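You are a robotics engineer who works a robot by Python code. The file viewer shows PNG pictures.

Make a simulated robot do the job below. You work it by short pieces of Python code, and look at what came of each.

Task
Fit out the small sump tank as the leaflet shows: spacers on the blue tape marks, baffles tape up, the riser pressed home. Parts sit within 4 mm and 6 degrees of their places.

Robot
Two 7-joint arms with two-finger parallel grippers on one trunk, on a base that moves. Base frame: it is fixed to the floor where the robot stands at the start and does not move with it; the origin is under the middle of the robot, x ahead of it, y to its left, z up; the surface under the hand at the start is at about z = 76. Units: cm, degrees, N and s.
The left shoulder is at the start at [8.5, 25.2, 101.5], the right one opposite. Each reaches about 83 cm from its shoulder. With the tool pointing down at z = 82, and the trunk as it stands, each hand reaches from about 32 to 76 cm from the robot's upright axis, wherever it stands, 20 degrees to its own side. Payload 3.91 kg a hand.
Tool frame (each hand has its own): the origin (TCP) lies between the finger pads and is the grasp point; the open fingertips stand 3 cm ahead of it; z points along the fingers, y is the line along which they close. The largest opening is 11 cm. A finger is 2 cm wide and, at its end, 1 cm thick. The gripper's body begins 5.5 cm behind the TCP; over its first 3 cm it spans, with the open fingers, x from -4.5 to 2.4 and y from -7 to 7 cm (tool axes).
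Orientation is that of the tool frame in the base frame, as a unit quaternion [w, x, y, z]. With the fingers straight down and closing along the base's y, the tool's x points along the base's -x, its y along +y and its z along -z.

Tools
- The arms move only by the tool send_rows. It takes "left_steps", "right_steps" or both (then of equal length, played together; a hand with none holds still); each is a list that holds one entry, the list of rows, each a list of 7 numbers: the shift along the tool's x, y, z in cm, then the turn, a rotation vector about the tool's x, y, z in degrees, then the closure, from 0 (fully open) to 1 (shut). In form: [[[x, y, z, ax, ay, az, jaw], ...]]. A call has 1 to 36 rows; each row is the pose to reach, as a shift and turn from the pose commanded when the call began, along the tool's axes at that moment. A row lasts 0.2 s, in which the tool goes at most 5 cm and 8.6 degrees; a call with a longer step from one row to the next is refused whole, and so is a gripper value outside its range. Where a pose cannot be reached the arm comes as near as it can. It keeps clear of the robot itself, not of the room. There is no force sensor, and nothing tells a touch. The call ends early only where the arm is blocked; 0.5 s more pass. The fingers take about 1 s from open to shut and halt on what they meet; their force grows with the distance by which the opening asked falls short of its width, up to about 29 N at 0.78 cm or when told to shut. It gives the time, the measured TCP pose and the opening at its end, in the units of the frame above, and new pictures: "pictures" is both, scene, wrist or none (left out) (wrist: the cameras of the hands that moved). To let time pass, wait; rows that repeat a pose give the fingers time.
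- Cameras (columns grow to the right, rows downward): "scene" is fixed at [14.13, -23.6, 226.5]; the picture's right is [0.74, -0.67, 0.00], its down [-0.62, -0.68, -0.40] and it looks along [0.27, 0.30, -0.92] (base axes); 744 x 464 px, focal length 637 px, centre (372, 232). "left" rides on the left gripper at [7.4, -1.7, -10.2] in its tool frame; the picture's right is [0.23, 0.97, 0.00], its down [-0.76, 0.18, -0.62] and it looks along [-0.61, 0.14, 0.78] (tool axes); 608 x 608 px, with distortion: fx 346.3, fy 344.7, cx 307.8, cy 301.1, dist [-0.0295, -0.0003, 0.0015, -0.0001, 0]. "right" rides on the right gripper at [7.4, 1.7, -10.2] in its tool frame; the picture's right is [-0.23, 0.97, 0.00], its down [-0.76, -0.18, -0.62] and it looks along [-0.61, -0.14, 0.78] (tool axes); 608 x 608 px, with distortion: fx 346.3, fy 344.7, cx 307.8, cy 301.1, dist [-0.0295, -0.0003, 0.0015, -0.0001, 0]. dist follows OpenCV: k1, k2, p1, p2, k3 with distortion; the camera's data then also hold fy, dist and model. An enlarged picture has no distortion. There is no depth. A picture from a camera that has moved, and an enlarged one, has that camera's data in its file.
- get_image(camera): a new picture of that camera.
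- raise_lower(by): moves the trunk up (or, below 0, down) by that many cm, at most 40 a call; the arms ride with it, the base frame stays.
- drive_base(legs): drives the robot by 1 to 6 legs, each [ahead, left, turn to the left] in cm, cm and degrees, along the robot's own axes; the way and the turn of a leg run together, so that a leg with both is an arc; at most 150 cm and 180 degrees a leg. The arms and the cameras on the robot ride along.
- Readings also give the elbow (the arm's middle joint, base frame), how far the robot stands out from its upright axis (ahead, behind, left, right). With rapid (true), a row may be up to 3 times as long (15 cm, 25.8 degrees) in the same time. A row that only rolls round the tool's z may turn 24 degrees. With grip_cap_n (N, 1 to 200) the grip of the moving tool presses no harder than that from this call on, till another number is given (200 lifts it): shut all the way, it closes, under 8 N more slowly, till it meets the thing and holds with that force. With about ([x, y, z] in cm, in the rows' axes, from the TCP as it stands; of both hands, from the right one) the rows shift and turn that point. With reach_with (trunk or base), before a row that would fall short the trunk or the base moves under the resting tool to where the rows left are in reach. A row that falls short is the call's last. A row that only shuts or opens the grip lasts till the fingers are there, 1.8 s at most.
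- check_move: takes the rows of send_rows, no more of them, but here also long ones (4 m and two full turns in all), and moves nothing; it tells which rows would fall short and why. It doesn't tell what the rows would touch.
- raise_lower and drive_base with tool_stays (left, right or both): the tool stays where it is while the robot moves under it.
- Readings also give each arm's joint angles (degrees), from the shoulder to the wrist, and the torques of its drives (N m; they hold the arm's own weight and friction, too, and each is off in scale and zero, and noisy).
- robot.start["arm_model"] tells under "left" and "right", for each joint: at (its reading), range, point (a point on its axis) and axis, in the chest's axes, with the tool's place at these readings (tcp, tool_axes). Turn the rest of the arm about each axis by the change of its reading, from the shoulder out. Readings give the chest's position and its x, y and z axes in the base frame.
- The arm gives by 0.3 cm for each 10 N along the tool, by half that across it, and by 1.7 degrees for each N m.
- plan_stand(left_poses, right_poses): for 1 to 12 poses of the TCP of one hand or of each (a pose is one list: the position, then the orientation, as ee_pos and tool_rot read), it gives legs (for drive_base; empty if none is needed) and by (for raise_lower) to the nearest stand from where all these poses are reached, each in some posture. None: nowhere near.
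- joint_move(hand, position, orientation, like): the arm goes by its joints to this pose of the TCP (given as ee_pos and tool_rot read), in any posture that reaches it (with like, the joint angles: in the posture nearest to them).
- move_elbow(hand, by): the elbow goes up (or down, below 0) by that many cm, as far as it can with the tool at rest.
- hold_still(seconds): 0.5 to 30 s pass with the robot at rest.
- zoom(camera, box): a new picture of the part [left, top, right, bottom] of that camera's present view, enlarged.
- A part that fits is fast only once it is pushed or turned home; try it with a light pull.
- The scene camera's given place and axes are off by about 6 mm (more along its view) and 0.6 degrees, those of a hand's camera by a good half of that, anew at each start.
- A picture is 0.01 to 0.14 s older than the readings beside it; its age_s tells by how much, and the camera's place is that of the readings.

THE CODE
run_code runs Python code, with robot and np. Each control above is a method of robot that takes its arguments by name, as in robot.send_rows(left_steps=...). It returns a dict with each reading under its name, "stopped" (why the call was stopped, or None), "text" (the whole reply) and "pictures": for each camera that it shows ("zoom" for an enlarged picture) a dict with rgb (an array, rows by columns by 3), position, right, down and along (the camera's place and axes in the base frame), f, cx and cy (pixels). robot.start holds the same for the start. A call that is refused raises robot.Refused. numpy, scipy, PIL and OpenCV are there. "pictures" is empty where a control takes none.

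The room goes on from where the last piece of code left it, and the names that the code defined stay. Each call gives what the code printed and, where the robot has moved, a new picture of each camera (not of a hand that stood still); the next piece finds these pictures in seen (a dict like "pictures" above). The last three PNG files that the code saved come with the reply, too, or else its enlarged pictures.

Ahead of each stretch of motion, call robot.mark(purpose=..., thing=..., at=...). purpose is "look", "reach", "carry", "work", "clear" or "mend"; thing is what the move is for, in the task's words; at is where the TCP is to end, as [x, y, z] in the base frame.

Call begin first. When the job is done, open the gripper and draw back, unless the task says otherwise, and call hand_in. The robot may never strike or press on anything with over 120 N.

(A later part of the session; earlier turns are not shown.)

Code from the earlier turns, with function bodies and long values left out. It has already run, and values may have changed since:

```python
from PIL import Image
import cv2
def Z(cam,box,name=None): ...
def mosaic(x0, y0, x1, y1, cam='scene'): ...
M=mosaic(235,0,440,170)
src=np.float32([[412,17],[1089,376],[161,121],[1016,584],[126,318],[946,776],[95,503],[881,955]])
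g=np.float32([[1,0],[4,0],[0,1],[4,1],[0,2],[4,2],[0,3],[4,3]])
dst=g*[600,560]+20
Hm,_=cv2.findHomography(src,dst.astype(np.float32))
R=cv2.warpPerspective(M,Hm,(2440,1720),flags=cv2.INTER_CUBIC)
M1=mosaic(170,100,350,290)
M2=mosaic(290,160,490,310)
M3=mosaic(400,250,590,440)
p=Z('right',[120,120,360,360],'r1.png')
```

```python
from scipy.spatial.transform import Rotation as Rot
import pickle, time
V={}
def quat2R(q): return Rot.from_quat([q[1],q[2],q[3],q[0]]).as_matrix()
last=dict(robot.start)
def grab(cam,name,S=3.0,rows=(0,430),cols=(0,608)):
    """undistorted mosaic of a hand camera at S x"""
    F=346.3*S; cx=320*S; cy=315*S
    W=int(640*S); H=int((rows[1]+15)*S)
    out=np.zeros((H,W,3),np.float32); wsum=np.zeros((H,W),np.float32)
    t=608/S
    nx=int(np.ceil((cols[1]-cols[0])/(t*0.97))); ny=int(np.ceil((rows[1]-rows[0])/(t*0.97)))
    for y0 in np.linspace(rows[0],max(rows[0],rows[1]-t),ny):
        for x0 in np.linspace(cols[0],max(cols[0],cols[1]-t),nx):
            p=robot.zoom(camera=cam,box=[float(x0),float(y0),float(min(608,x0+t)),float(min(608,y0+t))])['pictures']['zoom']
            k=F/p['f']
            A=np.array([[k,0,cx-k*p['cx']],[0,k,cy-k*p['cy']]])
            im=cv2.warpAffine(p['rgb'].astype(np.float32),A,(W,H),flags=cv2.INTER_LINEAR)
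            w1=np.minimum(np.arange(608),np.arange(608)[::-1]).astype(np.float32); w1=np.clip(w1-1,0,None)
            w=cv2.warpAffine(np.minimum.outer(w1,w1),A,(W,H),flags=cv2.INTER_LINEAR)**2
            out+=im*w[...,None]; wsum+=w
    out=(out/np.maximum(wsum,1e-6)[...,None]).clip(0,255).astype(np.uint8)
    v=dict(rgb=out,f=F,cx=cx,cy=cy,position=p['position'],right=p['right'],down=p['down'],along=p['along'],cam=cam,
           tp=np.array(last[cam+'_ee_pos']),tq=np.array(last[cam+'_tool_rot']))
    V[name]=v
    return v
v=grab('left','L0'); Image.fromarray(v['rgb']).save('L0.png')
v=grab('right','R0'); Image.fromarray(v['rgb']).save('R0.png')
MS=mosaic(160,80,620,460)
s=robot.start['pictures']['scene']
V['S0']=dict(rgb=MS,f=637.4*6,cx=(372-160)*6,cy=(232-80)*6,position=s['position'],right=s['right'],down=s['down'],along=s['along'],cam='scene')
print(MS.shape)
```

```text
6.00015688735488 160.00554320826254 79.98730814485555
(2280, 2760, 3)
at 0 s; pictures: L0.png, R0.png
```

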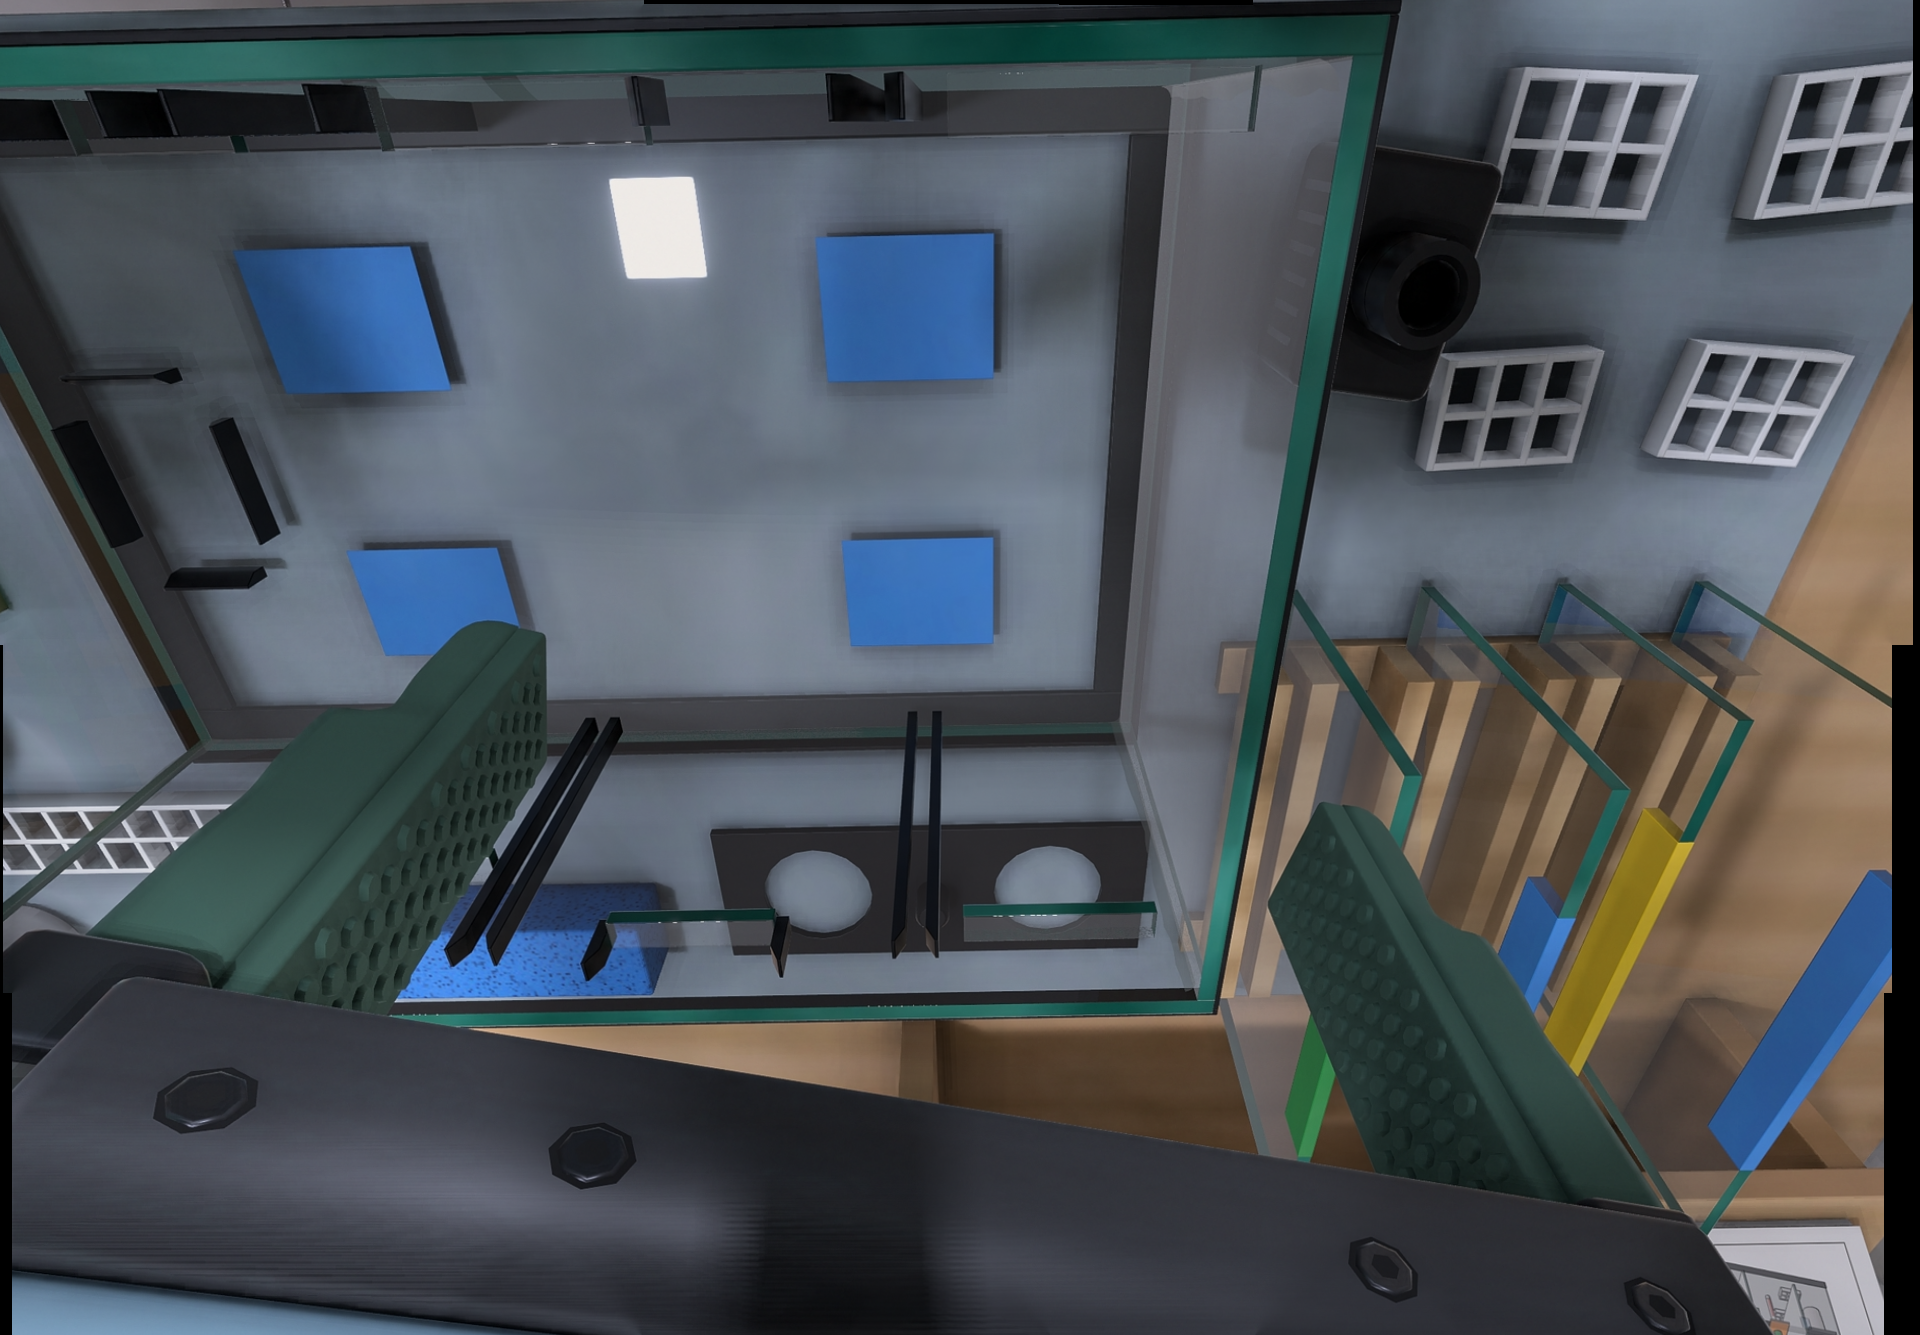

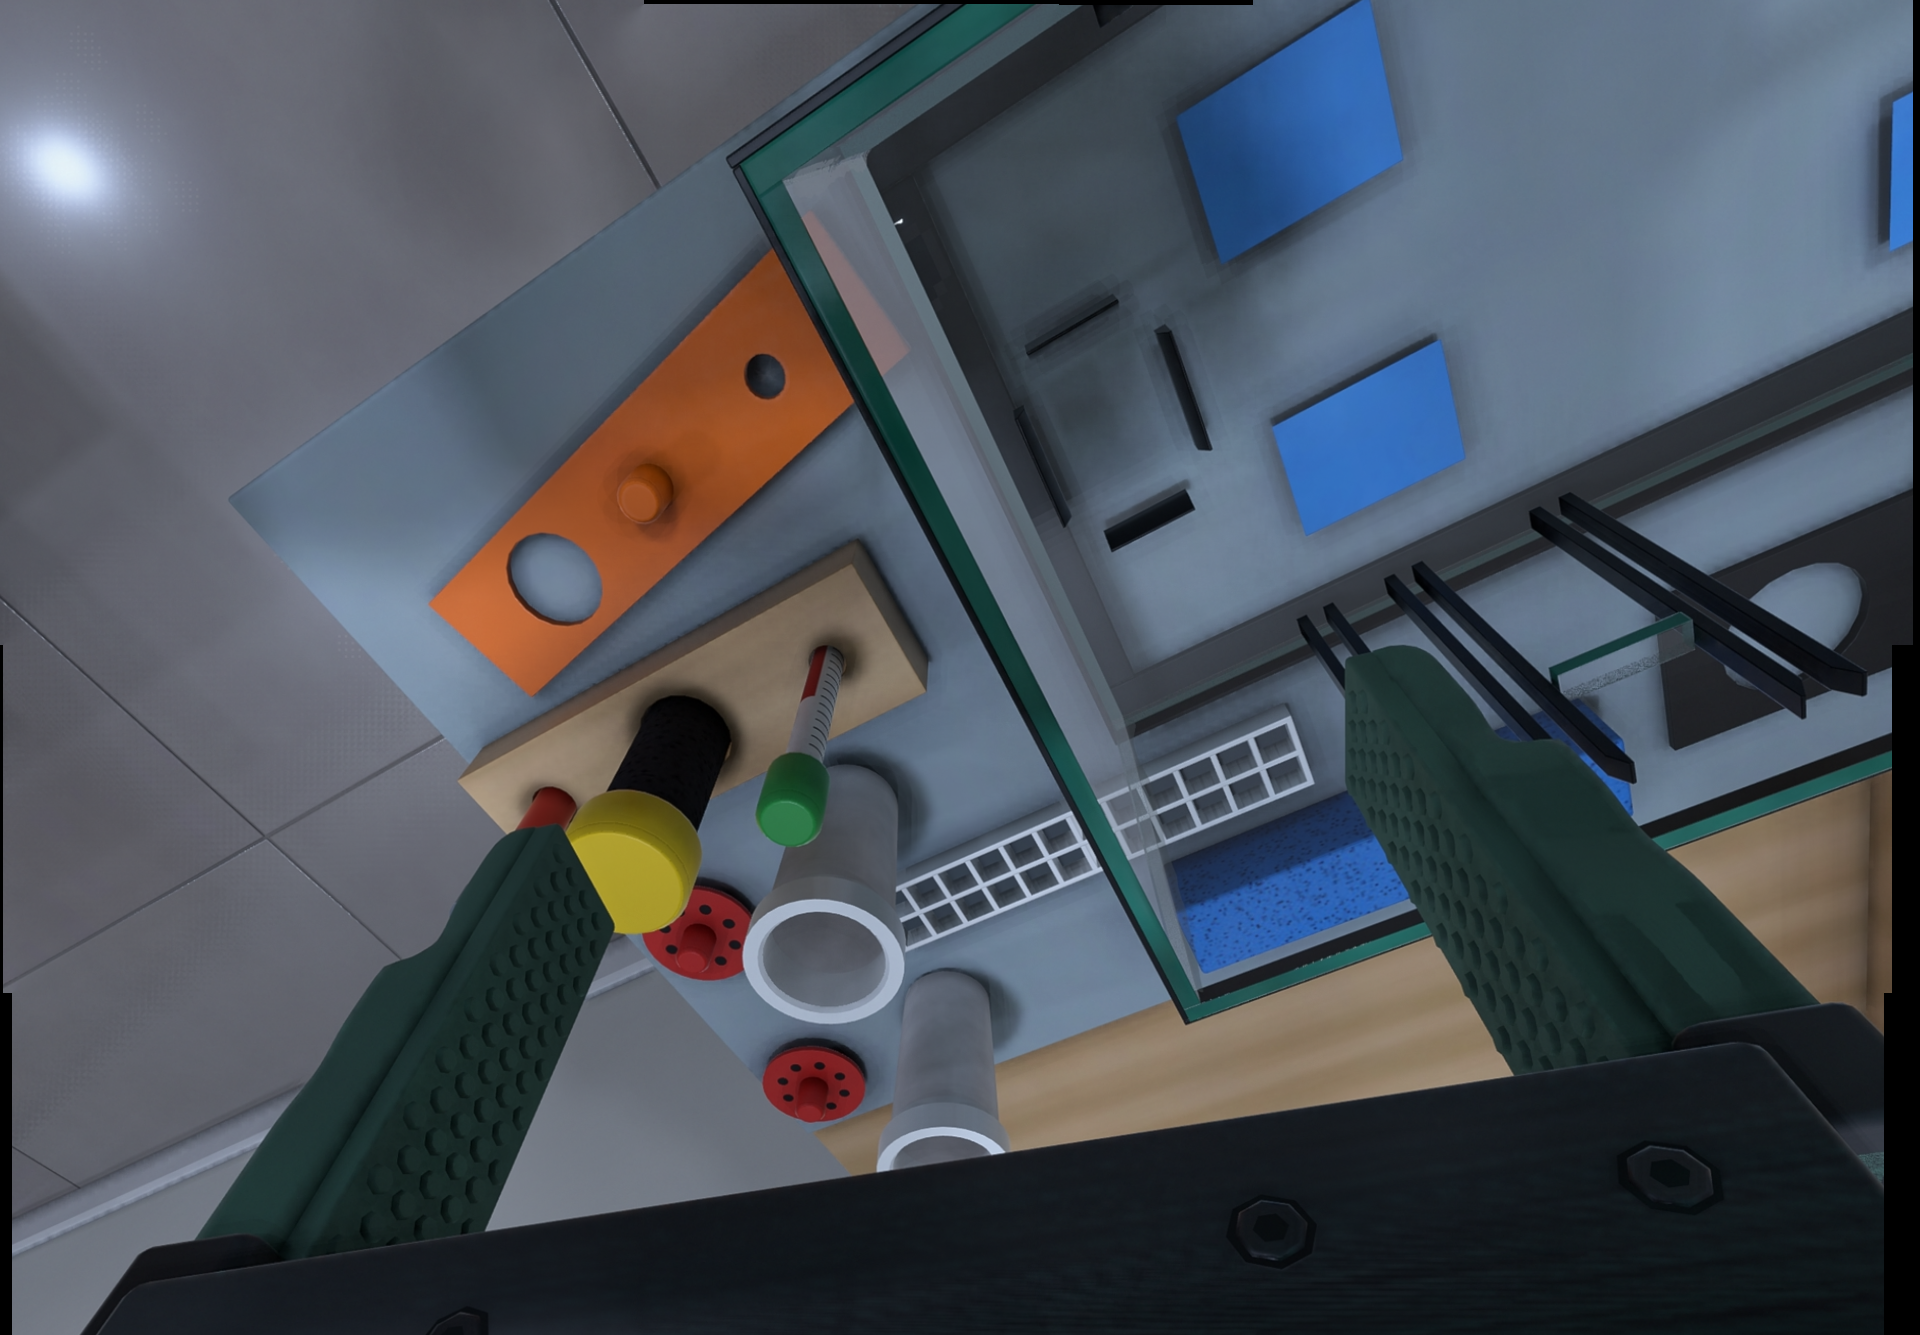

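```python
def ray(n,u,v):
    w=V[n]; d=w['right']*(u-w['cx'])/w['f']+w['down']*(v-w['cy'])/w['f']+w['along']
    return np.array(w['position'],float),d/np.linalg.norm(d)
def onz(n,u,v,z):
    o,d=ray(n,u,v); return o+d*(z-o[2])/d[2]
def proj(n,P):
    w=V[n]; d=np.array(P,float)-w['position']; z=d@w['along']
    return np.stack([w['cx']+w['f']*(d@w['right'])/z,w['cy']+w['f']*(d@w['down'])/z],-1)
def tri(*obs):
    A=np.zeros((3,3));b=np.zeros(3);rs=[]
    for n,u,v in obs:
        o,d=ray(n,u,v);M_=np.eye(3)-np.outer(d,d);A+=M_;b+=M_@o;rs.append((o,M_))
    P=np.linalg.solve(A,b)
    return P.round(2),[round(float(np.linalg.norm(M_@(P-o))),2) for o,M_ in rs]
np.set_printoptions(suppress=True,precision=2,linewidth=160)
s1=lambda u,v:('S0',u+60,v+120); s2=lambda u,v:('S0',u+780,v+480); s3=lambda u,v:('S0',u+1440,v+1020)
print('tapeNR',tri(('L0',237,251),('R0',1177,118)),tri(('L0',450,389),('R0',1403,159)),tri(('L0',287,393),('R0',1222,264)))
print('tapeFR',tri(('L0',348,550),('R0',1273,427)),tri(('L0',497,548),('R0',1439,339)),tri(('L0',386,655),('R0',1307,535)))
print('tank top far-left',tri(('L0',1217,1014),s2(90,176)))
print('black plate',tri(('L0',1137,947),s2(271,145)),tri(('L0',735,954),s2(667,381),('R0',1675,750)))
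print('orange',tri(('R0',808,212),s3(37,801)),tri(('R0',429,604),s3(543,1018)),tri(('R0',909,352),s3(82,684)))
print('orange knob',tri(('R0',639,497),s3(313,841)))
print('lid knob',tri(('R0',692,960),s3(784,606)),tri(('R0',811,1110),s3(937,378)))
print('green rail tips',tri(('L0',449,966),('R0',1804,718),s2(587,521)),tri(('L0',495,965),('R0',1866,695),s2(559,503)))
print('spacer',tri(('L0',1512,67),s1(349,1000)),tri(('L0',1698,75),s1(253,938)),tri(('L0',1853,355),s1(252,645)),tri(('L0',1795,466),s1(252,645)))
print('pump top',tri(('L0',1430,292),s1(468,903)))
```

```text
tapeNR (array([36.6 ,  1.37, 78.32]), [0.08, 0.08]) (array([39.13,  7.88, 78.57]), [0.08, 0.08]) (array([40.57,  2.36, 78.51]), [0.08, 0.08])
tapeFR (array([45.75,  3.72, 78.5 ]), [0.1, 0.1]) (array([44.34,  9.21, 78.51]), [0.06, 0.06]) (array([49.71,  4.74, 78.65]), [0.09, 0.09])
tank top far-left (array([48.83, 37.65, 92.85]), [0.56, 0.56])
black plate (array([60.49, 41.71, 74.29]), [0.82, 0.82]) (array([63.93, 20.54, 77.12]), [0.96, 1.17, 0.47])
orange (array([36.52, -9.54, 83.93]), [0.39, 0.39]) (array([ 45.33, -27.74,  79.22]), [0.75, 0.75]) (array([40.43, -7.65, 84.47]), [0.54, 0.54])
orange knob (array([ 43.02, -17.49,  82.01]), [0.74, 0.74])
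lid knob (array([ 63.16, -23.8 ,  80.28]), [0.87, 0.87]) (array([ 74.91, -21.84,  79.47]), [0.83, 0.83])
green rail tips (array([52.06, 13.26, 93.94]), [0.88, 0.42, 1.21]) (array([51.8 , 14.59, 93.85]), [0.88, 0.41, 1.17])
spacer (array([24.09, 35.56, 89.2 ]), [0.83, 0.83]) (array([22.84, 42.61, 83.63]), [0.9, 0.9]) (array([29.05, 53.69, 81.53]), [2.38, 2.38]) (array([31.61, 60.4 , 71.78]), [0.61, 0.61])
pump top (array([ 27.96,  28.66, 106.19]), [0.44, 0.44])
at 0 s; pictures: none, as the robot has not moved
```

```python
def ortho(n,z,x0,x1,y0,y1,s=20,grid=5,frame=None):
    """top view: up = +x, left = +y"""
    xs=np.arange(x1,x0,-1/s); ys=np.arange(y1,y0,-1/s)
    X,Y=np.meshgrid(xs,ys,indexing='ij')
    P=np.stack([X,Y,np.full_like(X,z)],-1)
    if frame is not None: P=frame(P)
    uv=proj(n,P).astype(np.float32)
    im=cv2.remap(V[n]['rgb'],uv[...,0],uv[...,1],cv2.INTER_LINEAR).copy()
    if grid:
        ov=im.copy()
        for x in np.arange(np.ceil(x0/grid)*grid,x1,grid):
            r=int(round((x1-x)*s)); cv2.line(ov,(0,r),(im.shape[1],r),(255,255,0),1); cv2.putText(im,'%g'%x,(2,r-2),0,0.45,(255,255,0),1); cv2.putText(ov,'%g'%x,(2,r-2),0,0.45,(255,255,0),1)
        for y in np.arange(np.ceil(y0/grid)*grid,y1,grid):
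            c=int(round((y1-y)*s)); cv2.line(ov,(c,0),(c,im.shape[0]),(255,255,0),1); cv2.putText(im,'%g'%y,(c+2,12),0,0.45,(255,255,0),1); cv2.putText(ov,'%g'%y,(c+2,12),0,0.45,(255,255,0),1)
        im=cv2.addWeighted(im,0.65,ov,0.35,0)
    return im
def save(im,n): Image.fromarray(im).save(n)
save(ortho('S0',76.3,10,90,-45,70,14),'o1.png')
save(ortho('L0',76.3,10,90,-45,70,14),'o2.png')
save(ortho('R0',76.3,10,90,-45,70,14),'o3.png')
```

```text
at 0 s; pictures: o1.png, o2.png, o3.png
```

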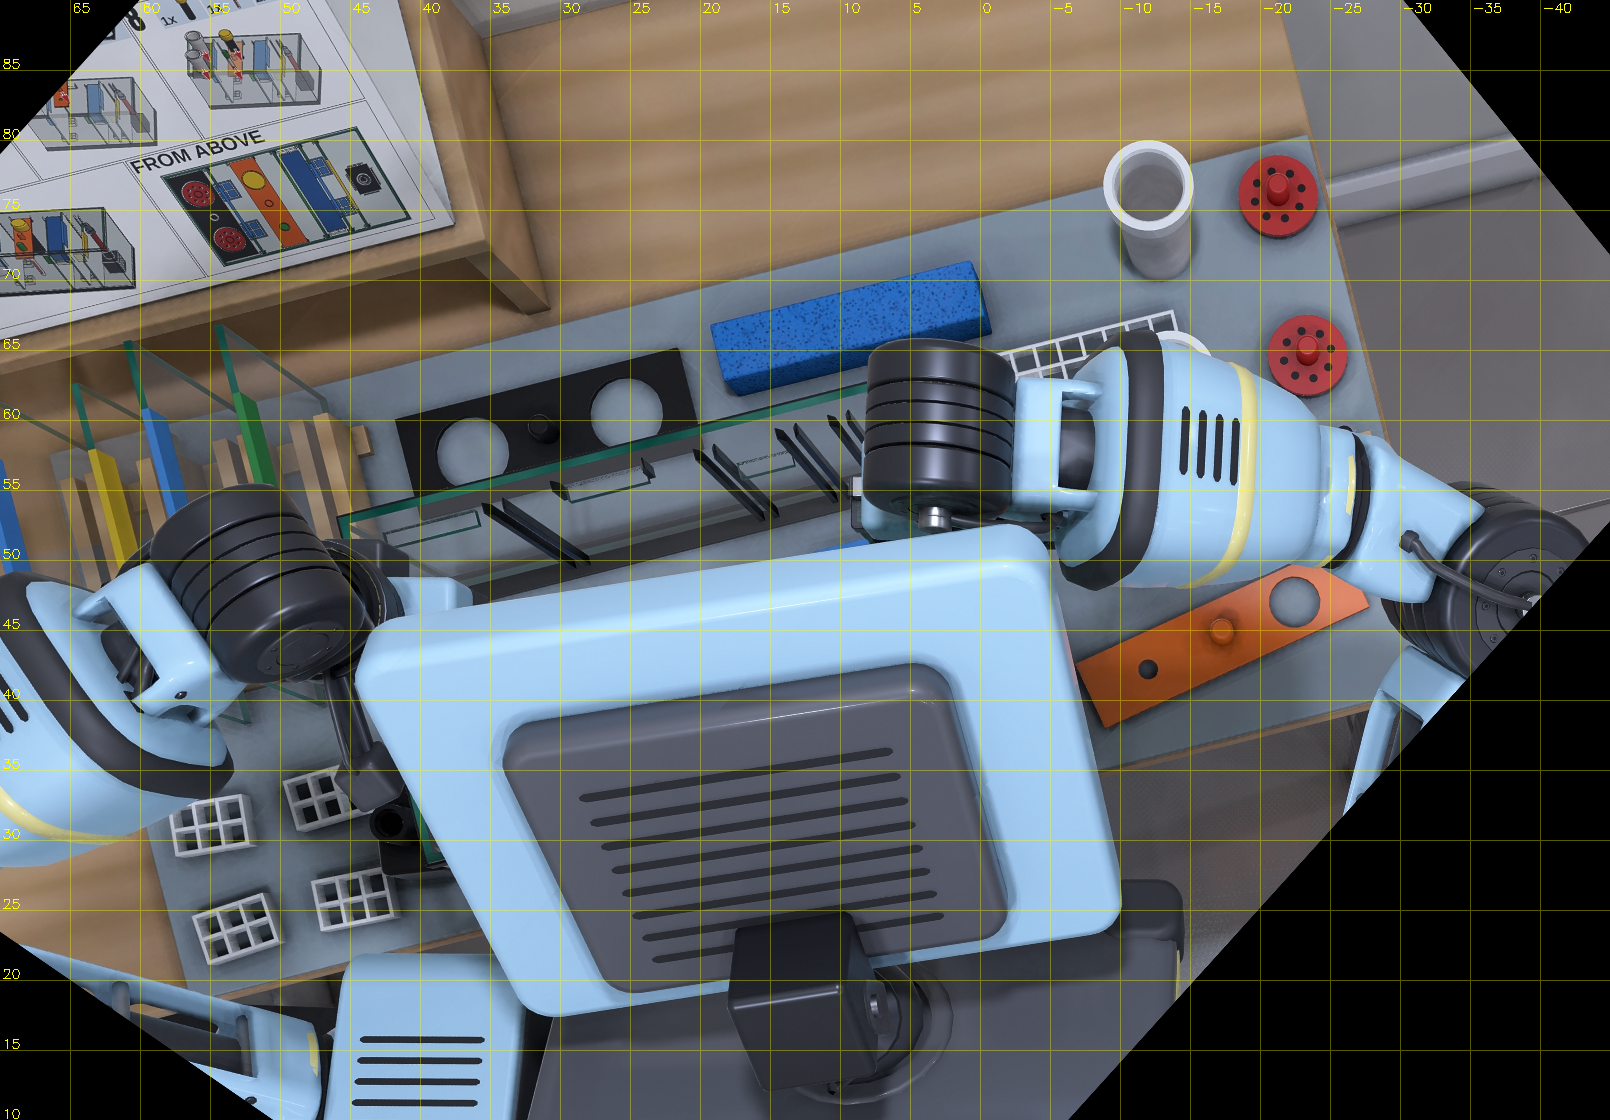

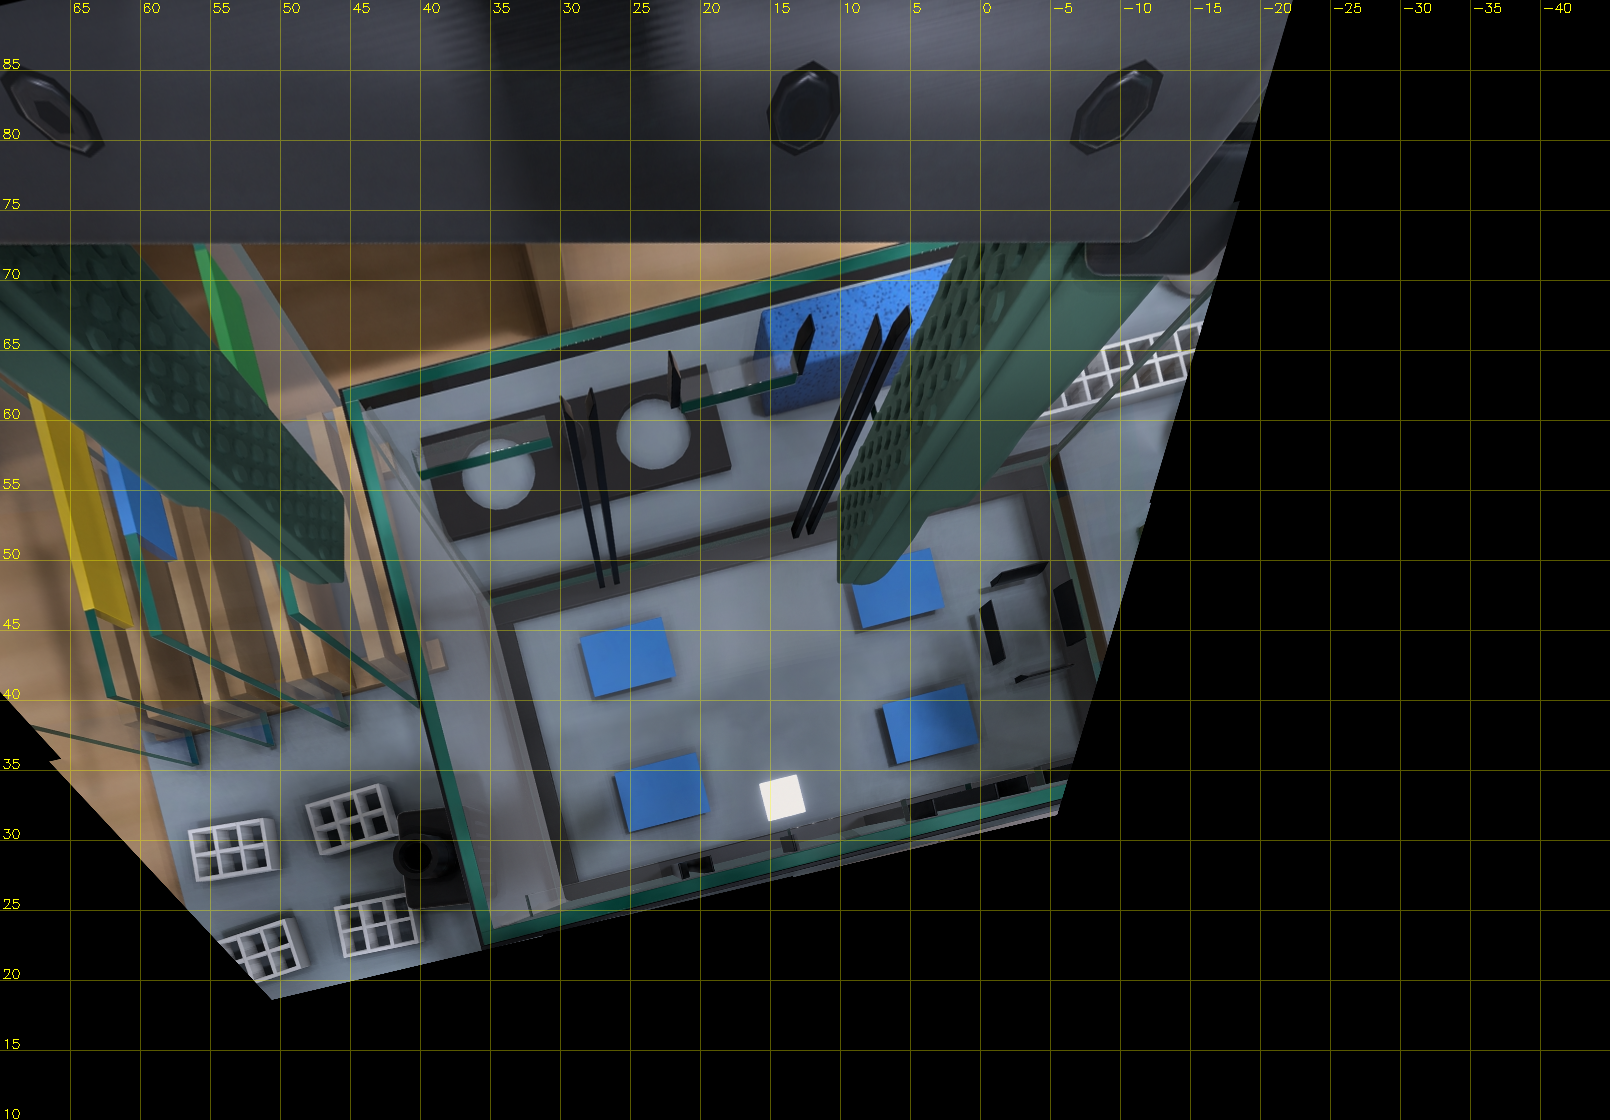

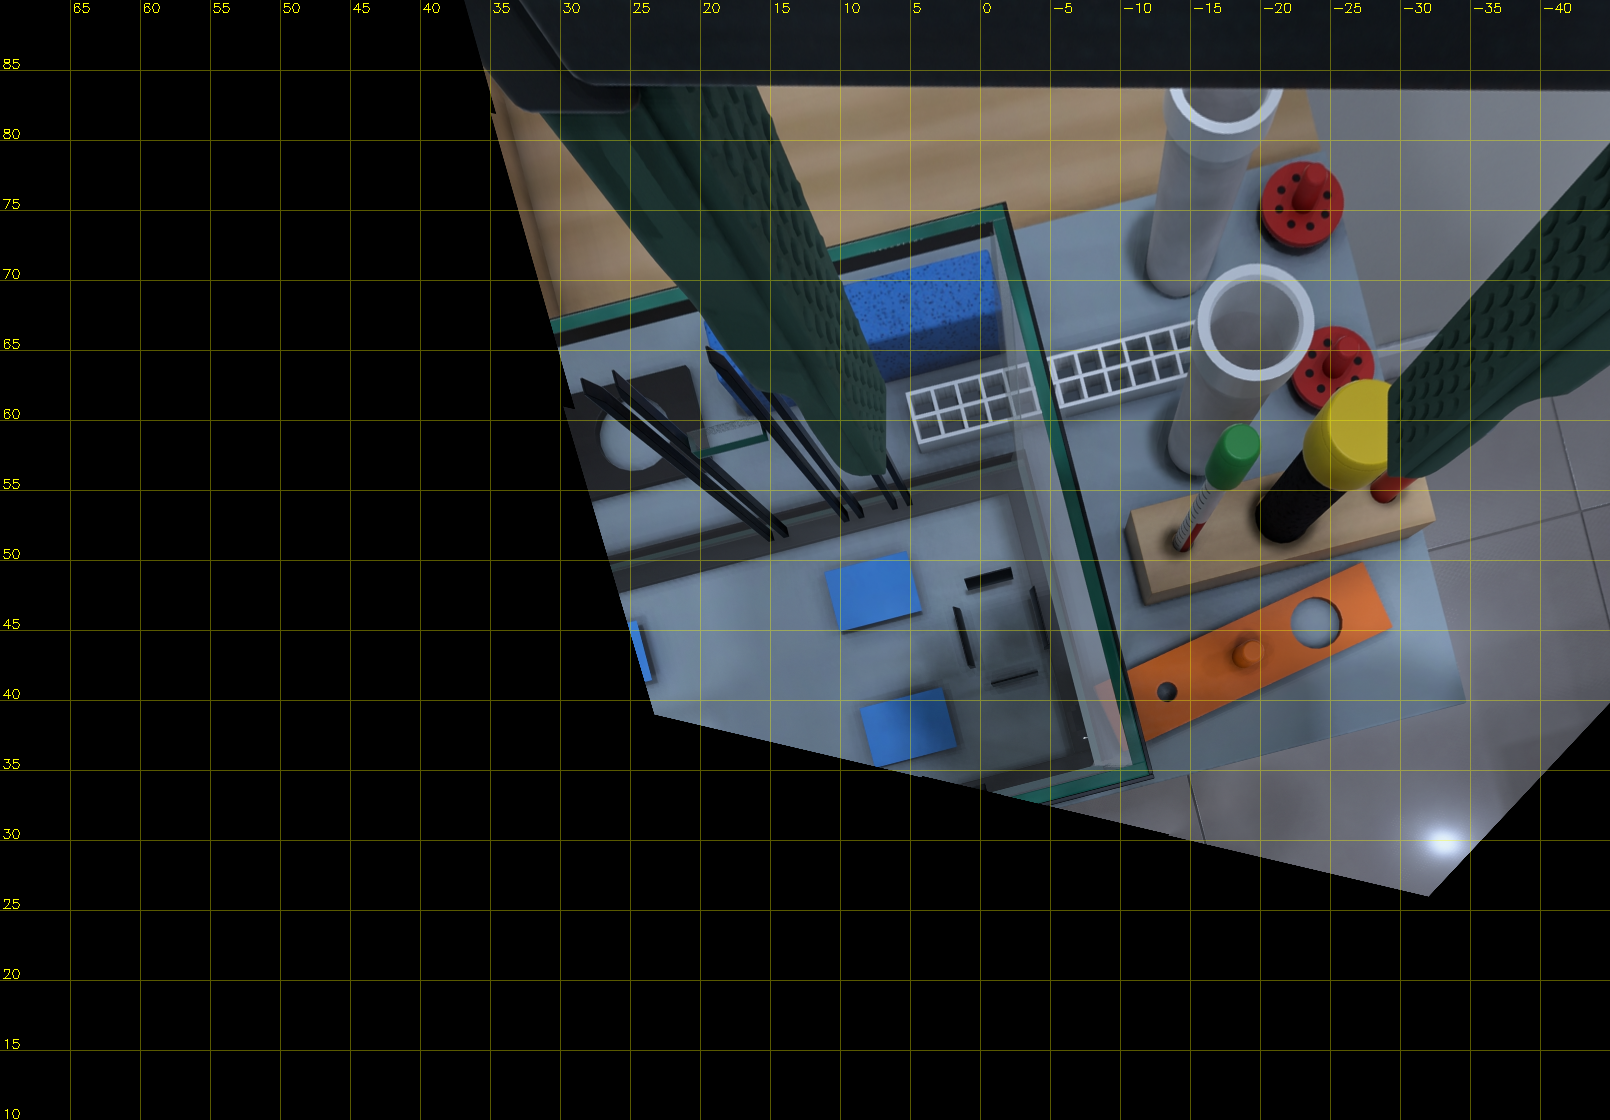

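```python
def toolray(n,u,v):
    o,d=ray(n,u,v); R_=quat2R(V[n]['tq']); return R_.T@(o-V[n]['tp']),R_.T@d
for n,pts in [('L0',[(545,634,-1),(546,753,-1),(1322,803,1),(1269,903,1)]),('R0',[(562,826,-1),(615,927,-1),(1346,660,1),(1346,783,1)])]:
    for u,v,sg in pts:
        o,d=toolray(n,u,v); print(n,o,o+d*(sg*5.49-o[1])/d[1], o+d*(3-o[2])/d[2])
def crops(items,name,r=40,k=4,cols=5,mark=True):
    ims=[]
    for it in items:
        n,u,v=it[:3]
        A=np.array([[k,0,k*(r-u)],[0,k,k*(r-v)]],float)
        im=cv2.warpAffine(V[n]['rgb'],A,(2*r*k,2*r*k),flags=cv2.INTER_CUBIC)
        lo,hi=np.percentile(im,0.5),np.percentile(im,99.5)
        im=(np.clip((im.astype(float)-lo*0.8)/(hi-lo*0.8+1),0,1)**0.8*255).astype(np.uint8).copy()
        c=r*k
        if mark:
            for a,b in [((c-14,c),(c-4,c)),((c+4,c),(c+14,c)),((c,c-14),(c,c-4)),((c,c+4),(c,c+14))]: cv2.line(im,a,b,(255,0,255),1)
        cv2.putText(im,'%s %.0f,%.0f %s'%(n,u,v,it[3] if len(it)>3 else ''),(3,14),0,0.45,(255,255,0),1)
        ims.append(im)
    while len(ims)%cols: ims.append(np.zeros_like(ims[0]))
    save(np.vstack([np.hstack(ims[i:i+cols]) for i in range(0,len(ims),cols)]),name)
crops([('L0',520,690),('L0',1310,860),('R0',570,880),('R0',1370,720)],'c.png',r=110,k=3,cols=2)
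```

```text
L0 [  7.28  -1.66 -10.36] [ 1.26 -5.49  2.03] [ 0.79 -5.79  3.  ]
L0 [  7.28  -1.66 -10.36] [-0.4  -5.49  1.99] [-1.03 -5.8   3.  ]
L0 [  7.28  -1.66 -10.36] [0.65 5.49 3.17] [0.73 5.4  3.  ]
L0 [  7.28  -1.66 -10.36] [-1.29  5.49  3.2 ] [-1.16  5.39  3.  ]
R0 [  7.4    1.71 -10.25] [ 1.09 -5.49  2.24] [ 0.71 -5.93  3.  ]
R0 [  7.4    1.71 -10.25] [-0.69 -5.49  2.17] [-1.23 -5.97  3.  ]
R0 [  7.4    1.71 -10.25] [0.68 5.49 3.06] [0.71 5.47 3.  ]
R0 [  7.4    1.71 -10.25] [-1.26  5.49  3.07] [-1.21  5.47  3.  ]
at 0 s; pictures: c.png
```

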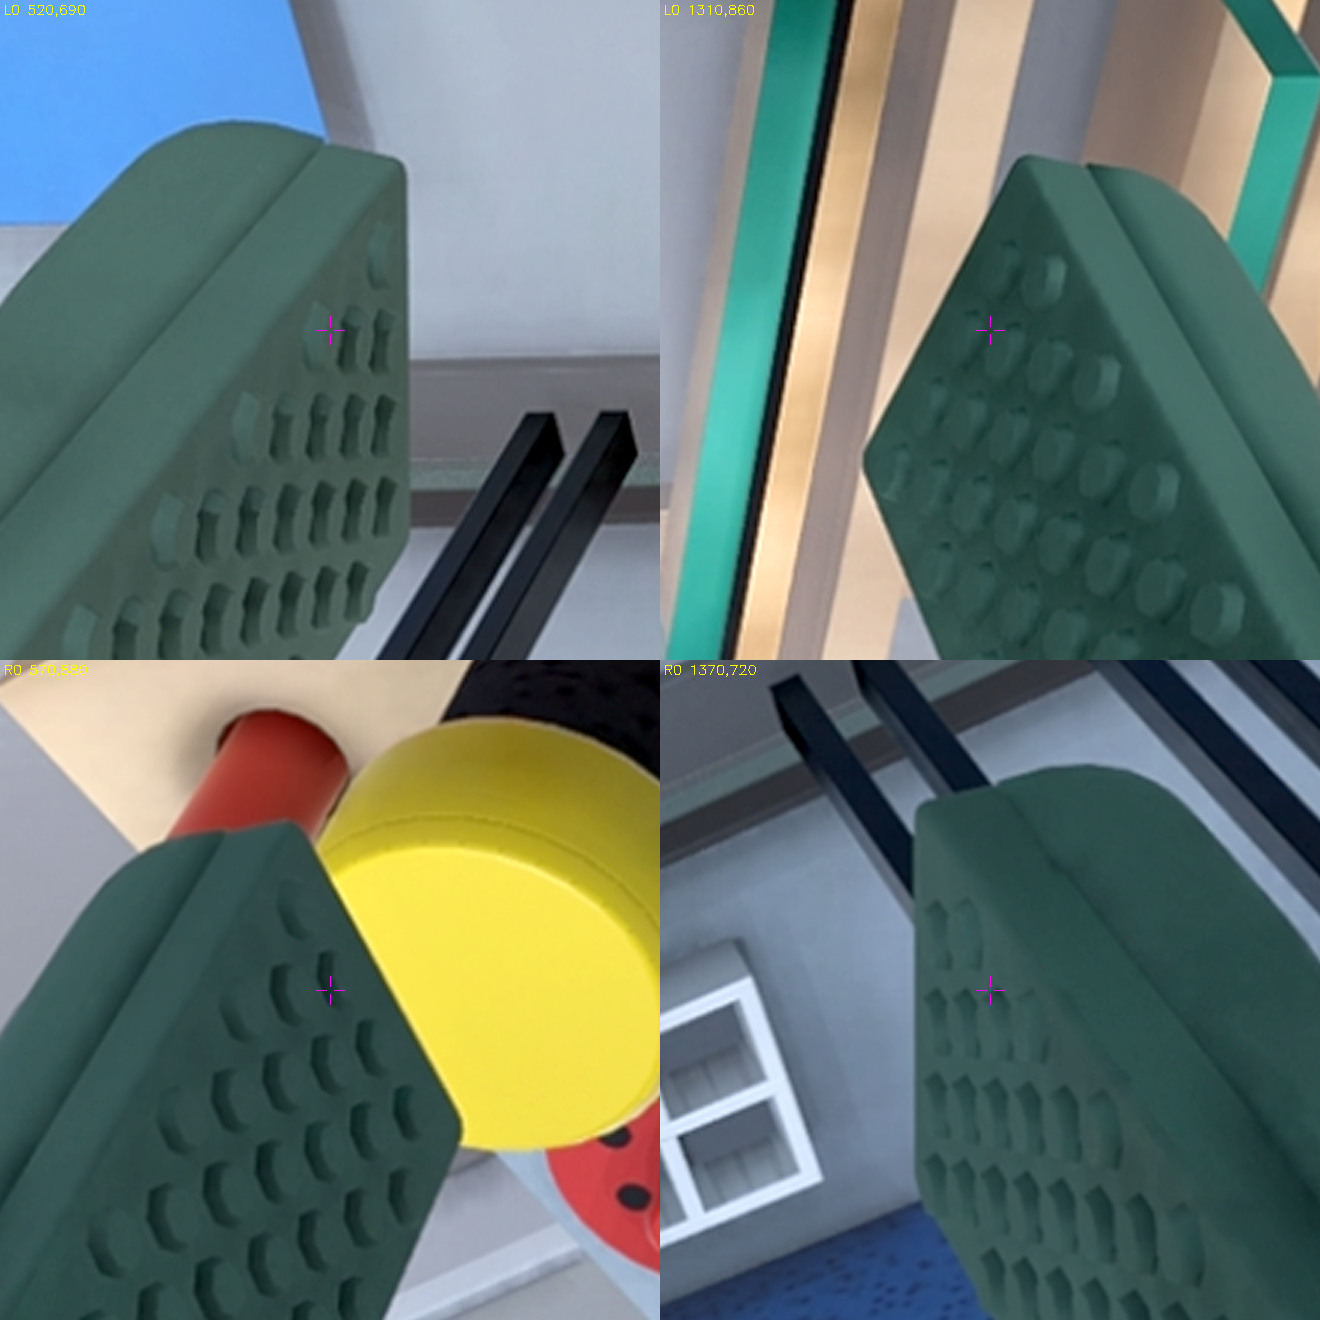

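```python
from scipy.optimize import least_squares
for n in V:
    if 'raw' not in V[n]: V[n]['raw']={k:np.array(V[n][k],float) for k in ('position','right','down','along')}
PAR={}; PRI={}; OBS=[]
def par(name,val,sig=None,mean=None):
    if name not in PAR: PAR[name]=float(val)
    if sig: PRI[name]=(val if mean is None else mean,sig)
for c,sp,sr in (('left',0.25,0.25),('right',0.25,0.25),('scene',0.5,0.45)):
    for i in range(3): par(f'{c}_t{i}',0,sp); par(f'{c}_r{i}',0,sr)
def campose(n,p):
    w=V[n]; r=w['raw']; c=w['cam']
    Rc=np.stack([r['right'],r['down'],r['along']],1); U,_,Wt=np.linalg.svd(Rc); Rc=U@Wt
    t=np.array([p[f'{c}_t{i}'] for i in range(3)]); rv=np.radians([p[f'{c}_r{i}'] for i in range(3)])
    pos=r['position']+Rc@t; Rn=Rc@Rot.from_rotvec(rv).as_matrix()
    if n+'_t0' in p:
        pos=pos+np.array([p[f'{n}_t{i}'] for i in range(3)])
        Rn=Rot.from_rotvec(np.radians([p[f'{n}_r{i}'] for i in range(3)])).as_matrix()@Rn
    return pos,Rn
def apply_cal():
    for n in V:
        pos,Rn=campose(n,PAR); V[n].update(position=pos,right=Rn[:,0],down=Rn[:,1],along=Rn[:,2])
# nominal camera in tool frame
def nomcam(c):
    w=V['R0']['raw']; 
    s=1 if c=='right' else -1
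    al=np.array([-0.607,-0.1424*s,0.782]); rt=np.array([-0.2284*s,0.9736,0]); al/=np.linalg.norm(al); rt-=al*(al@rt); rt/=np.linalg.norm(rt)
    return np.array([7.37,1.7*s,-10.24]),np.stack([rt,np.cross(al,rt),al],1)
def toolpose_fromcam(n):
    r=V[n]['raw']; Rc=np.stack([r['right'],r['down'],r['along']],1); U,_,Wt=np.linalg.svd(Rc); Rc=U@Wt
    t,Rt=nomcam(V[n]['cam']); R_=Rc@Rt.T
    return r['position']-R_@t,R_
par('tx',42);par('ty',15);par('th',14)
def Tk(a,b,z,p=None):
    p=p or PAR; t=np.radians(p['th']); c,s=np.cos(t),np.sin(t)
    return np.array([p['tx']+c*a-s*b,p['ty']+s*a+c*b,z])
def toT(P):
    P=np.array(P,float); t=np.radians(PAR['th']); c,s=np.cos(t),np.sin(t); dx=P[...,0]-PAR['tx']; dy=P[...,1]-PAR['ty']
    return np.stack([c*dx+s*dy,-s*dx+c*dy,P[...,2]],-1)
def ob(expr,*obs,sig=1.5,kind='T'):
    code=compile(expr,'e','eval')
    for n,u,v in obs: OBS.append(dict(e=expr,c=code,n=n,uv=np.array([u,v],float),sig=sig*(2 if V[n]['cam']=='scene' and False else 1),kind=kind))
def free(name,*obs,z=None,sig=1.5):
    P=toT(onz(*obs[0],PAR[z] if z else 80))
    par(name+'_a',P[0]);par(name+'_b',P[1])
    if not z: par(name+'_z',80)
    ob(f"({name}_a,{name}_b,{z or name+'_z'})",*obs,sig=sig)
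def resid_obs(p):
    cp={}; out=[]
    for o in OBS:
        n=o['n']
        if n not in cp: cp[n]=campose(n,p)
        X=eval(o['c'],{'np':np},p)
        if o['kind']=='T': P=Tk(*X,p)
        else:
            if 'tfc' not in V[n]: V[n]['tfc']=toolpose_fromcam(n)
            tp,R_=V[n]['tfc']; P=tp+R_@np.array(X)
            if n+'_t0' in p:
                q={k:v for k,v in p.items() if not k.startswith(n+'_')}; cpn=campose(n,q)
            else: cpn=cp[n]
        pos,Rn=cp[n] if o['kind']=='T' else cpn
        d=Rn.T@(P-pos); w=V[n]
        out.append(np.array([w['cx']+w['f']*d[0]/d[2],w['cy']+w['f']*d[1]/d[2]])-o['uv'])
    return np.array(out)
def solve(show=3.0):
    global SD
    keys=list(PAR); sg=np.array([o['sig'] for o in OBS])[:,None]
    def f(x):
        p=dict(zip(keys,x))
        r=(resid_obs(p)/sg).ravel(); r=np.sign(r)*np.sqrt(2*4*(np.sqrt(1+r*r/4)-1))
        return np.r_[r,[(p[k]-m)/s for k,(m,s) in PRI.items()],(x-x0)*1e-3]
    x0=np.array([PAR[k] for k in keys])
    s=least_squares(f,x0,method='lm',max_nfev=20000)
    PAR.update(zip(keys,map(float,s.x))); SD=dict(zip(keys,np.sqrt(np.diag(np.linalg.inv(s.jac.T@s.jac)))))
    r=resid_obs(PAR); print('rms',np.sqrt((r**2).mean()).round(2),len(OBS))
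    for o,e in zip(OBS,r):
        if np.linalg.norm(e)>show: print('  ',o['e'],o['n'],o['uv'],e)
    apply_cal()
def show(*pre):
    print('; '.join(f'{k}={v:.2f}±{SD.get(k,0):.2f}' for k,v in PAR.items() if not pre or k.startswith(pre)))
# tool points
par('fw',0.95,0.05);par('fz',2.95,0.1)
ob('(fw,-5.5,fz)',('L0',545.5,633),('R0',561,825),kind='tool',sig=2.5);ob('(-fw,-5.5,fz)',('L0',546,765),('R0',615,927),kind='tool',sig=3)
ob('(fw,5.5,fz)',('L0',1321,801),('R0',1345,658),kind='tool',sig=2.5);ob('(-fw,5.5,fz)',('L0',1268,904),('R0',1345,786),kind='tool',sig=3)
par('sx',0);par('sz',-5.5,0.5);par('sy1',2);par('sy2',4)
ob('(sx,-sy2,sz)',('L0',206,1099),kind='tool',sig=3);ob('(sx,-sy1,sz)',('L0',592,1155),kind='tool',sig=3)
ob('(sx,sy1,sz)',('L0',1384,1267),('R0',1271,1229),kind='tool',sig=3);ob('(sx,sy2,sz)',('L0',1660,1304),('R0',1669,1175),kind='tool',sig=3)
# tank
for k,v in dict(zf=77.2,zt=94,zm=76.3,ta=4.7,tbl=10,tbr=-9,hw=2.2,hl=3,Ao=10.7,Bo=19,Ai=10,Bi=18.5,zt2=94).items(): par(k,v)
par('zm',76.3,0.6)
ob('(-ta-hw,tbl-hl,zf)',('L0',817,237),('R0',1894,100));ob('(-ta-hw,tbl+hl,zf)',('L0',993,233));ob('(-ta+hw,tbl+hl,zf)',('L0',993,378));ob('(-ta+hw,tbl-hl,zf)',('L0',829,381),('R0',1890,250))
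ob('(ta-hw,tbl-hl,zf)',('L0',843,540));ob('(ta-hw,tbl+hl,zf)',('L0',993,537));ob('(ta+hw,tbl+hl,zf)',('L0',993,643));ob('(ta+hw,tbl-hl,zf)',('L0',851,646))
ob('(-ta-hw,tbr-hl,zf)',('L0',237,251),('R0',1177,118));ob('(-ta-hw,tbr+hl,zf)',('L0',410,247));ob('(-ta+hw,tbr+hl,zf)',('L0',450,389),('R0',1403,159));ob('(-ta+hw,tbr-hl,zf)',('L0',287,393),('R0',1222,264))
ob('(ta-hw,tbr-hl,zf)',('L0',348,550),('R0',1273,427));ob('(ta-hw,tbr+hl,zf)',('L0',497,548),('R0',1439,339));ob('(ta+hw,tbr+hl,zf)',('R0',1465,458));ob('(ta+hw,tbr-hl,zf)',('L0',386,655),('R0',1307,535))
ob('(Ao,Bo,zt)',('L0',1217,1014),s2(90,176));ob('(-Ao,-Bo,zt)',('R0',727,159));ob('(Ao,-Bo,zt)',('R0',1186,1024))
ob('(-Ai,Bi,zt)',('L0',1352,56));ob('(Ai,Bi,zt)',('L0',1203,1000));ob('(-Ai,-Bi,zt)',('R0',783,180));ob('(Ai,-Bi,zt)',('R0',1200,1002))
par('zpl',76.7);par('zsp',78);par('zrt',92)
free('bp1',('L0',1137,947),s2(271,145),z='zpl');free('bp2',('L0',735,954),s2(667,381),('R0',1675,750),z='zpl');free('bp3',('L0',1148,821),s2(176,272),z='zpl',sig=3);free('bp4',('L0',711,829),s2(577,514),z='zpl',sig=3)
free('op1',('R0',808,212),s3(37,801),z='zpl');free('op2',('R0',429,604),s3(543,1018),z='zpl');free('op3',('R0',909,352),s3(82,684),z='zpl')
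free('opk',('R0',639,497),s3(313,841));free('lid1',('R0',692,960),s3(784,606));free('lid2',('R0',811,1110),s3(937,378))
free('rg2',('L0',449,966),('R0',1804,718),s2(590,521),z='zrt');free('rg1',('L0',495,965),('R0',1866,695),s2(559,503),z='zrt')
free('ra1',('L0',937,957),s2(260,320),z='zrt');free('ra2',('L0',894,957),s2(289,338),z='zrt')
free('spA1',('L0',1512,67),s1(349,1000),z='zsp');free('spA2',('L0',1698,75),s1(253,938),z='zsp');free('spA3',('L0',1648,219),s1(311,874),z='zsp')
free('spB1',('L0',1783,74),s1(196,895),z='zsp');free('spB4',('L0',1753,221),s1(249,832),z='zsp')
free('spC2',('L0',1604,347),s1(364,804),z='zsp');free('spC3',('L0',1571,462),s1(415,739),z='zsp')
free('spD1',('L0',1700,339),s1(300,758),z='zsp');free('spD2',('L0',1853,355),s1(209,695),z='zsp');free('spD4',('L0',1660,457),s1(359,709),z='zsp')
free('pump',('L0',1430,292),s1(468,903),sig=3)
free('mat2',('R0',818,1133),s3(1036,358),z='zm')
t0=time.time();solve();print(time.time()-t0);show()
```

```text
rms 39.83 101
   (-fw,-5.5,fz) L0 [546. 765.] [-1.04 -3.33]
   (-fw,-5.5,fz) R0 [615. 927.] [2.84 1.2 ]
   (sx,sy1,sz) R0 [1271. 1229.] [ 2.79 -1.69]
   (sx,sy2,sz) R0 [1669. 1175.] [-2.5  -1.84]
   (-ta-hw,tbl-hl,zf) R0 [1894.  100.] [   0.75 -428.78]
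   (-ta+hw,tbl-hl,zf) R0 [1890.  250.] [   0.13 -368.78]
   (-ta+hw,tbr+hl,zf) L0 [450. 389.] [3.52 0.55]
   (Ai,Bi,zt) L0 [1203. 1000.] [-5.07 -2.72]
   (bp4_a,bp4_b,zpl) L0 [711. 829.] [-2.02  3.8 ]
   (bp4_a,bp4_b,zpl) S0 [1357.  994.] [-3.01  0.92]
   (spA1_a,spA1_b,zsp) L0 [1512.   67.] [4.07 1.06]
   (spA1_a,spA1_b,zsp) S0 [ 409. 1120.] [3.72 8.91]
   (spB1_a,spB1_b,zsp) L0 [1783.   74.] [4.64 1.15]
   (spB1_a,spB1_b,zsp) S0 [ 256. 1015.] [6.79 5.5 ]
   (spB4_a,spB4_b,zsp) S0 [309. 952.] [-1.42 -3.64]
   (spD1_a,spD1_b,zsp) L0 [1700.  339.] [2.22 2.25]
   (spD1_a,spD1_b,zsp) S0 [360. 878.] [0.96 9.84]
   (spD4_a,spD4_b,zsp) L0 [1660.  457.] [-3.5  -1.66]
   (spD4_a,spD4_b,zsp) S0 [419. 829.] [-2.21 -4.45]
   (mat2_a,mat2_b,zm) R0 [ 818. 1133.] [-5.61 -1.42]
1.6577630043029785
left_t0=0.09±0.03; left_r0=0.46±0.11; left_t1=0.20±0.06; left_r1=0.61±0.09; left_t2=0.08±0.07; left_r2=0.23±0.07; right_t0=0.17±0.03; right_r0=0.45±0.11; right_t1=-0.19±0.06; right_r1=0.11±0.10; right_t2=0.23±0.07; right_r2=-0.10±0.08; scene_t0=0.08±0.32; scene_r0=-0.37±0.12; scene_t1=0.90±0.32; scene_r1=-0.35±0.12; scene_t2=0.55±0.31; scene_r2=-0.10±0.08; tx=40.43±0.06; ty=13.59±0.03; th=14.43±0.07; fw=0.96±0.02; fz=2.91±0.08; sx=2.19±0.08; sz=-6.31±0.10; sy1=2.49±0.03; sy2=4.57±0.06; zf=77.83±0.15; zt=95.86±0.13; zm=76.18±0.26; ta=4.77±0.02; tbl=11.20±0.04; tbr=-7.65±0.04; hw=2.07±0.01; hl=2.88±0.01; Ao=11.06±0.05; Bo=20.08±0.04; Ai=10.41±0.05; Bi=19.43±0.03; zt2=94.00±1000.00; zpl=77.28±0.19; zsp=78.60±0.30; zrt=93.75±0.11; bp1_a=23.23±0.11; bp1_b=21.49±0.09; bp2_a=23.22±0.10; bp2_b=1.10±0.05; bp3_a=15.88±0.13; bp3_b=21.36±0.12; bp4_a=15.96±0.13; bp4_b=0.96±0.11; op1_a=-10.01±0.05; op1_b=-21.64±0.07; op2_a=-6.26±0.06; op2_b=-41.67±0.13; op3_a=-5.17±0.05; op3_b=-20.70±0.07; opk_a=-5.81±0.06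; opk_b=-31.16±0.11; opk_z=79.09±0.28; lid1_a=11.70±0.10; lid1_b=-41.66±0.14; lid1_z=79.75±0.24; lid2_a=23.14±0.14; lid2_b=-42.43±0.14; lid2_z=79.44±0.24; rg2_a=10.37±0.05; rg2_b=-3.13±0.04; rg1_a=10.38±0.05; rg1_b=-1.75±0.04; ra1_a=10.39±0.06; ra1_b=11.84±0.04; ra2_a=10.37±0.06; ra2_b=10.50±0.04; spA1_a=-10.69±0.05; spA1_b=29.52±0.14; spA2_a=-10.46±0.05; spA2_b=34.97±0.17; spA3_a=-6.95±0.06; spA3_b=34.82±0.17; spB1_a=-10.39±0.06; spB1_b=37.69±0.19; spB4_a=-6.85±0.06; spB4_b=38.20±0.19; spC2_a=-3.34±0.07; spC2_b=34.82±0.17; spC3_a=0.25±0.08; spC3_b=34.92±0.17; spD1_a=-3.47±0.08; spD1_b=38.08±0.19; spD2_a=-2.97±0.07; spD2_b=43.45±0.22; spD4_a=0.11±0.09; spD4_b=37.96±0.19; pump_a=-5.84±0.21; pump_b=25.74±0.59; pump_z=85.43±1.47; mat2_a=27.51±0.16; mat2_b=-45.58±0.15
at 0 s; pictures: none, as the robot has not moved
```

```python
def drop(sub,n=None):
    OBS[:]=[o for o in OBS if not (sub in o['e'] and (n is None or o['n']==n))]
drop('(-ta-hw,tbl-hl','R0');drop('(-ta+hw,tbl-hl','R0')
ob('(ta-hw,tbl-hl,zf)',('R0',1894,100));ob('(ta+hw,tbl-hl,zf)',('R0',1890,250))
for k in ('spA1','spB1','spD1'): drop(k,'S0')
drop('(Ai,Bi,zt)'); PAR.pop('zt2')
solve();show('left','right','scene','t','z','A','B','h','pump')
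Tf=lambda P: np.stack([PAR['tx']+np.cos(np.radians(PAR['th']))*P[...,0]-np.sin(np.radians(PAR['th']))*P[...,1],PAR['ty']+np.sin(np.radians(PAR['th']))*P[...,0]+np.cos(np.radians(PAR['th']))*P[...,1],P[...,2]],-1)
crops([('L0',1380,280)],'c1.png',r=170,k=3,cols=1,mark=False)
crops([('L0',170,480),('R0',1110,420)],'c2.png',r=150,k=3,cols=2,mark=False)
crops([s1(450,940),s3(738,760)],'c3.png',r=120,k=3,cols=2,mark=False)
```

```text
rms 0.99 97
   (-fw,-5.5,fz) L0 [546. 765.] [ 0.82 -3.02]
   (-fw,-5.5,fz) R0 [615. 927.] [3.1  1.15]
   (sx,sy2,sz) L0 [1660. 1304.] [0.3  3.23]
   (bp4_a,bp4_b,zpl) L0 [711. 829.] [-1.37  3.05]
   (spD4_a,spD4_b,zsp) S0 [419. 829.] [-1.89 -2.87]
   (mat2_a,mat2_b,zm) R0 [ 818. 1133.] [-5.04 -1.58]
left_t0=0.12±0.03; left_r0=0.23±0.11; left_t1=0.13±0.06; left_r1=0.50±0.09; left_t2=0.05±0.07; left_r2=0.10±0.07; right_t0=0.23±0.03; right_r0=0.15±0.11; right_t1=-0.27±0.06; right_r1=-0.10±0.09; right_t2=0.25±0.07; right_r2=-0.01±0.07; scene_t0=0.17±0.32; scene_r0=-0.32±0.12; scene_t1=0.99±0.32; scene_r1=-0.33±0.12; scene_t2=0.19±0.31; scene_r2=-0.06±0.08; tx=40.52±0.06; ty=13.59±0.03; th=14.48±0.07; zf=77.91±0.15; zt=95.71±0.13; zm=76.36±0.26; ta=4.78±0.02; tbl=11.17±0.04; tbr=-7.76±0.04; hw=2.08±0.01; hl=2.86±0.01; Ao=11.14±0.05; Bo=20.10±0.04; Ai=10.47±0.05; Bi=19.44±0.03; zpl=77.21±0.18; zsp=78.36±0.32; zrt=93.72±0.11; pump_a=-5.91±0.22; pump_b=25.53±0.61; pump_z=85.89±1.52
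at 0 s; pictures: c1.png, c2.png, c3.png
```

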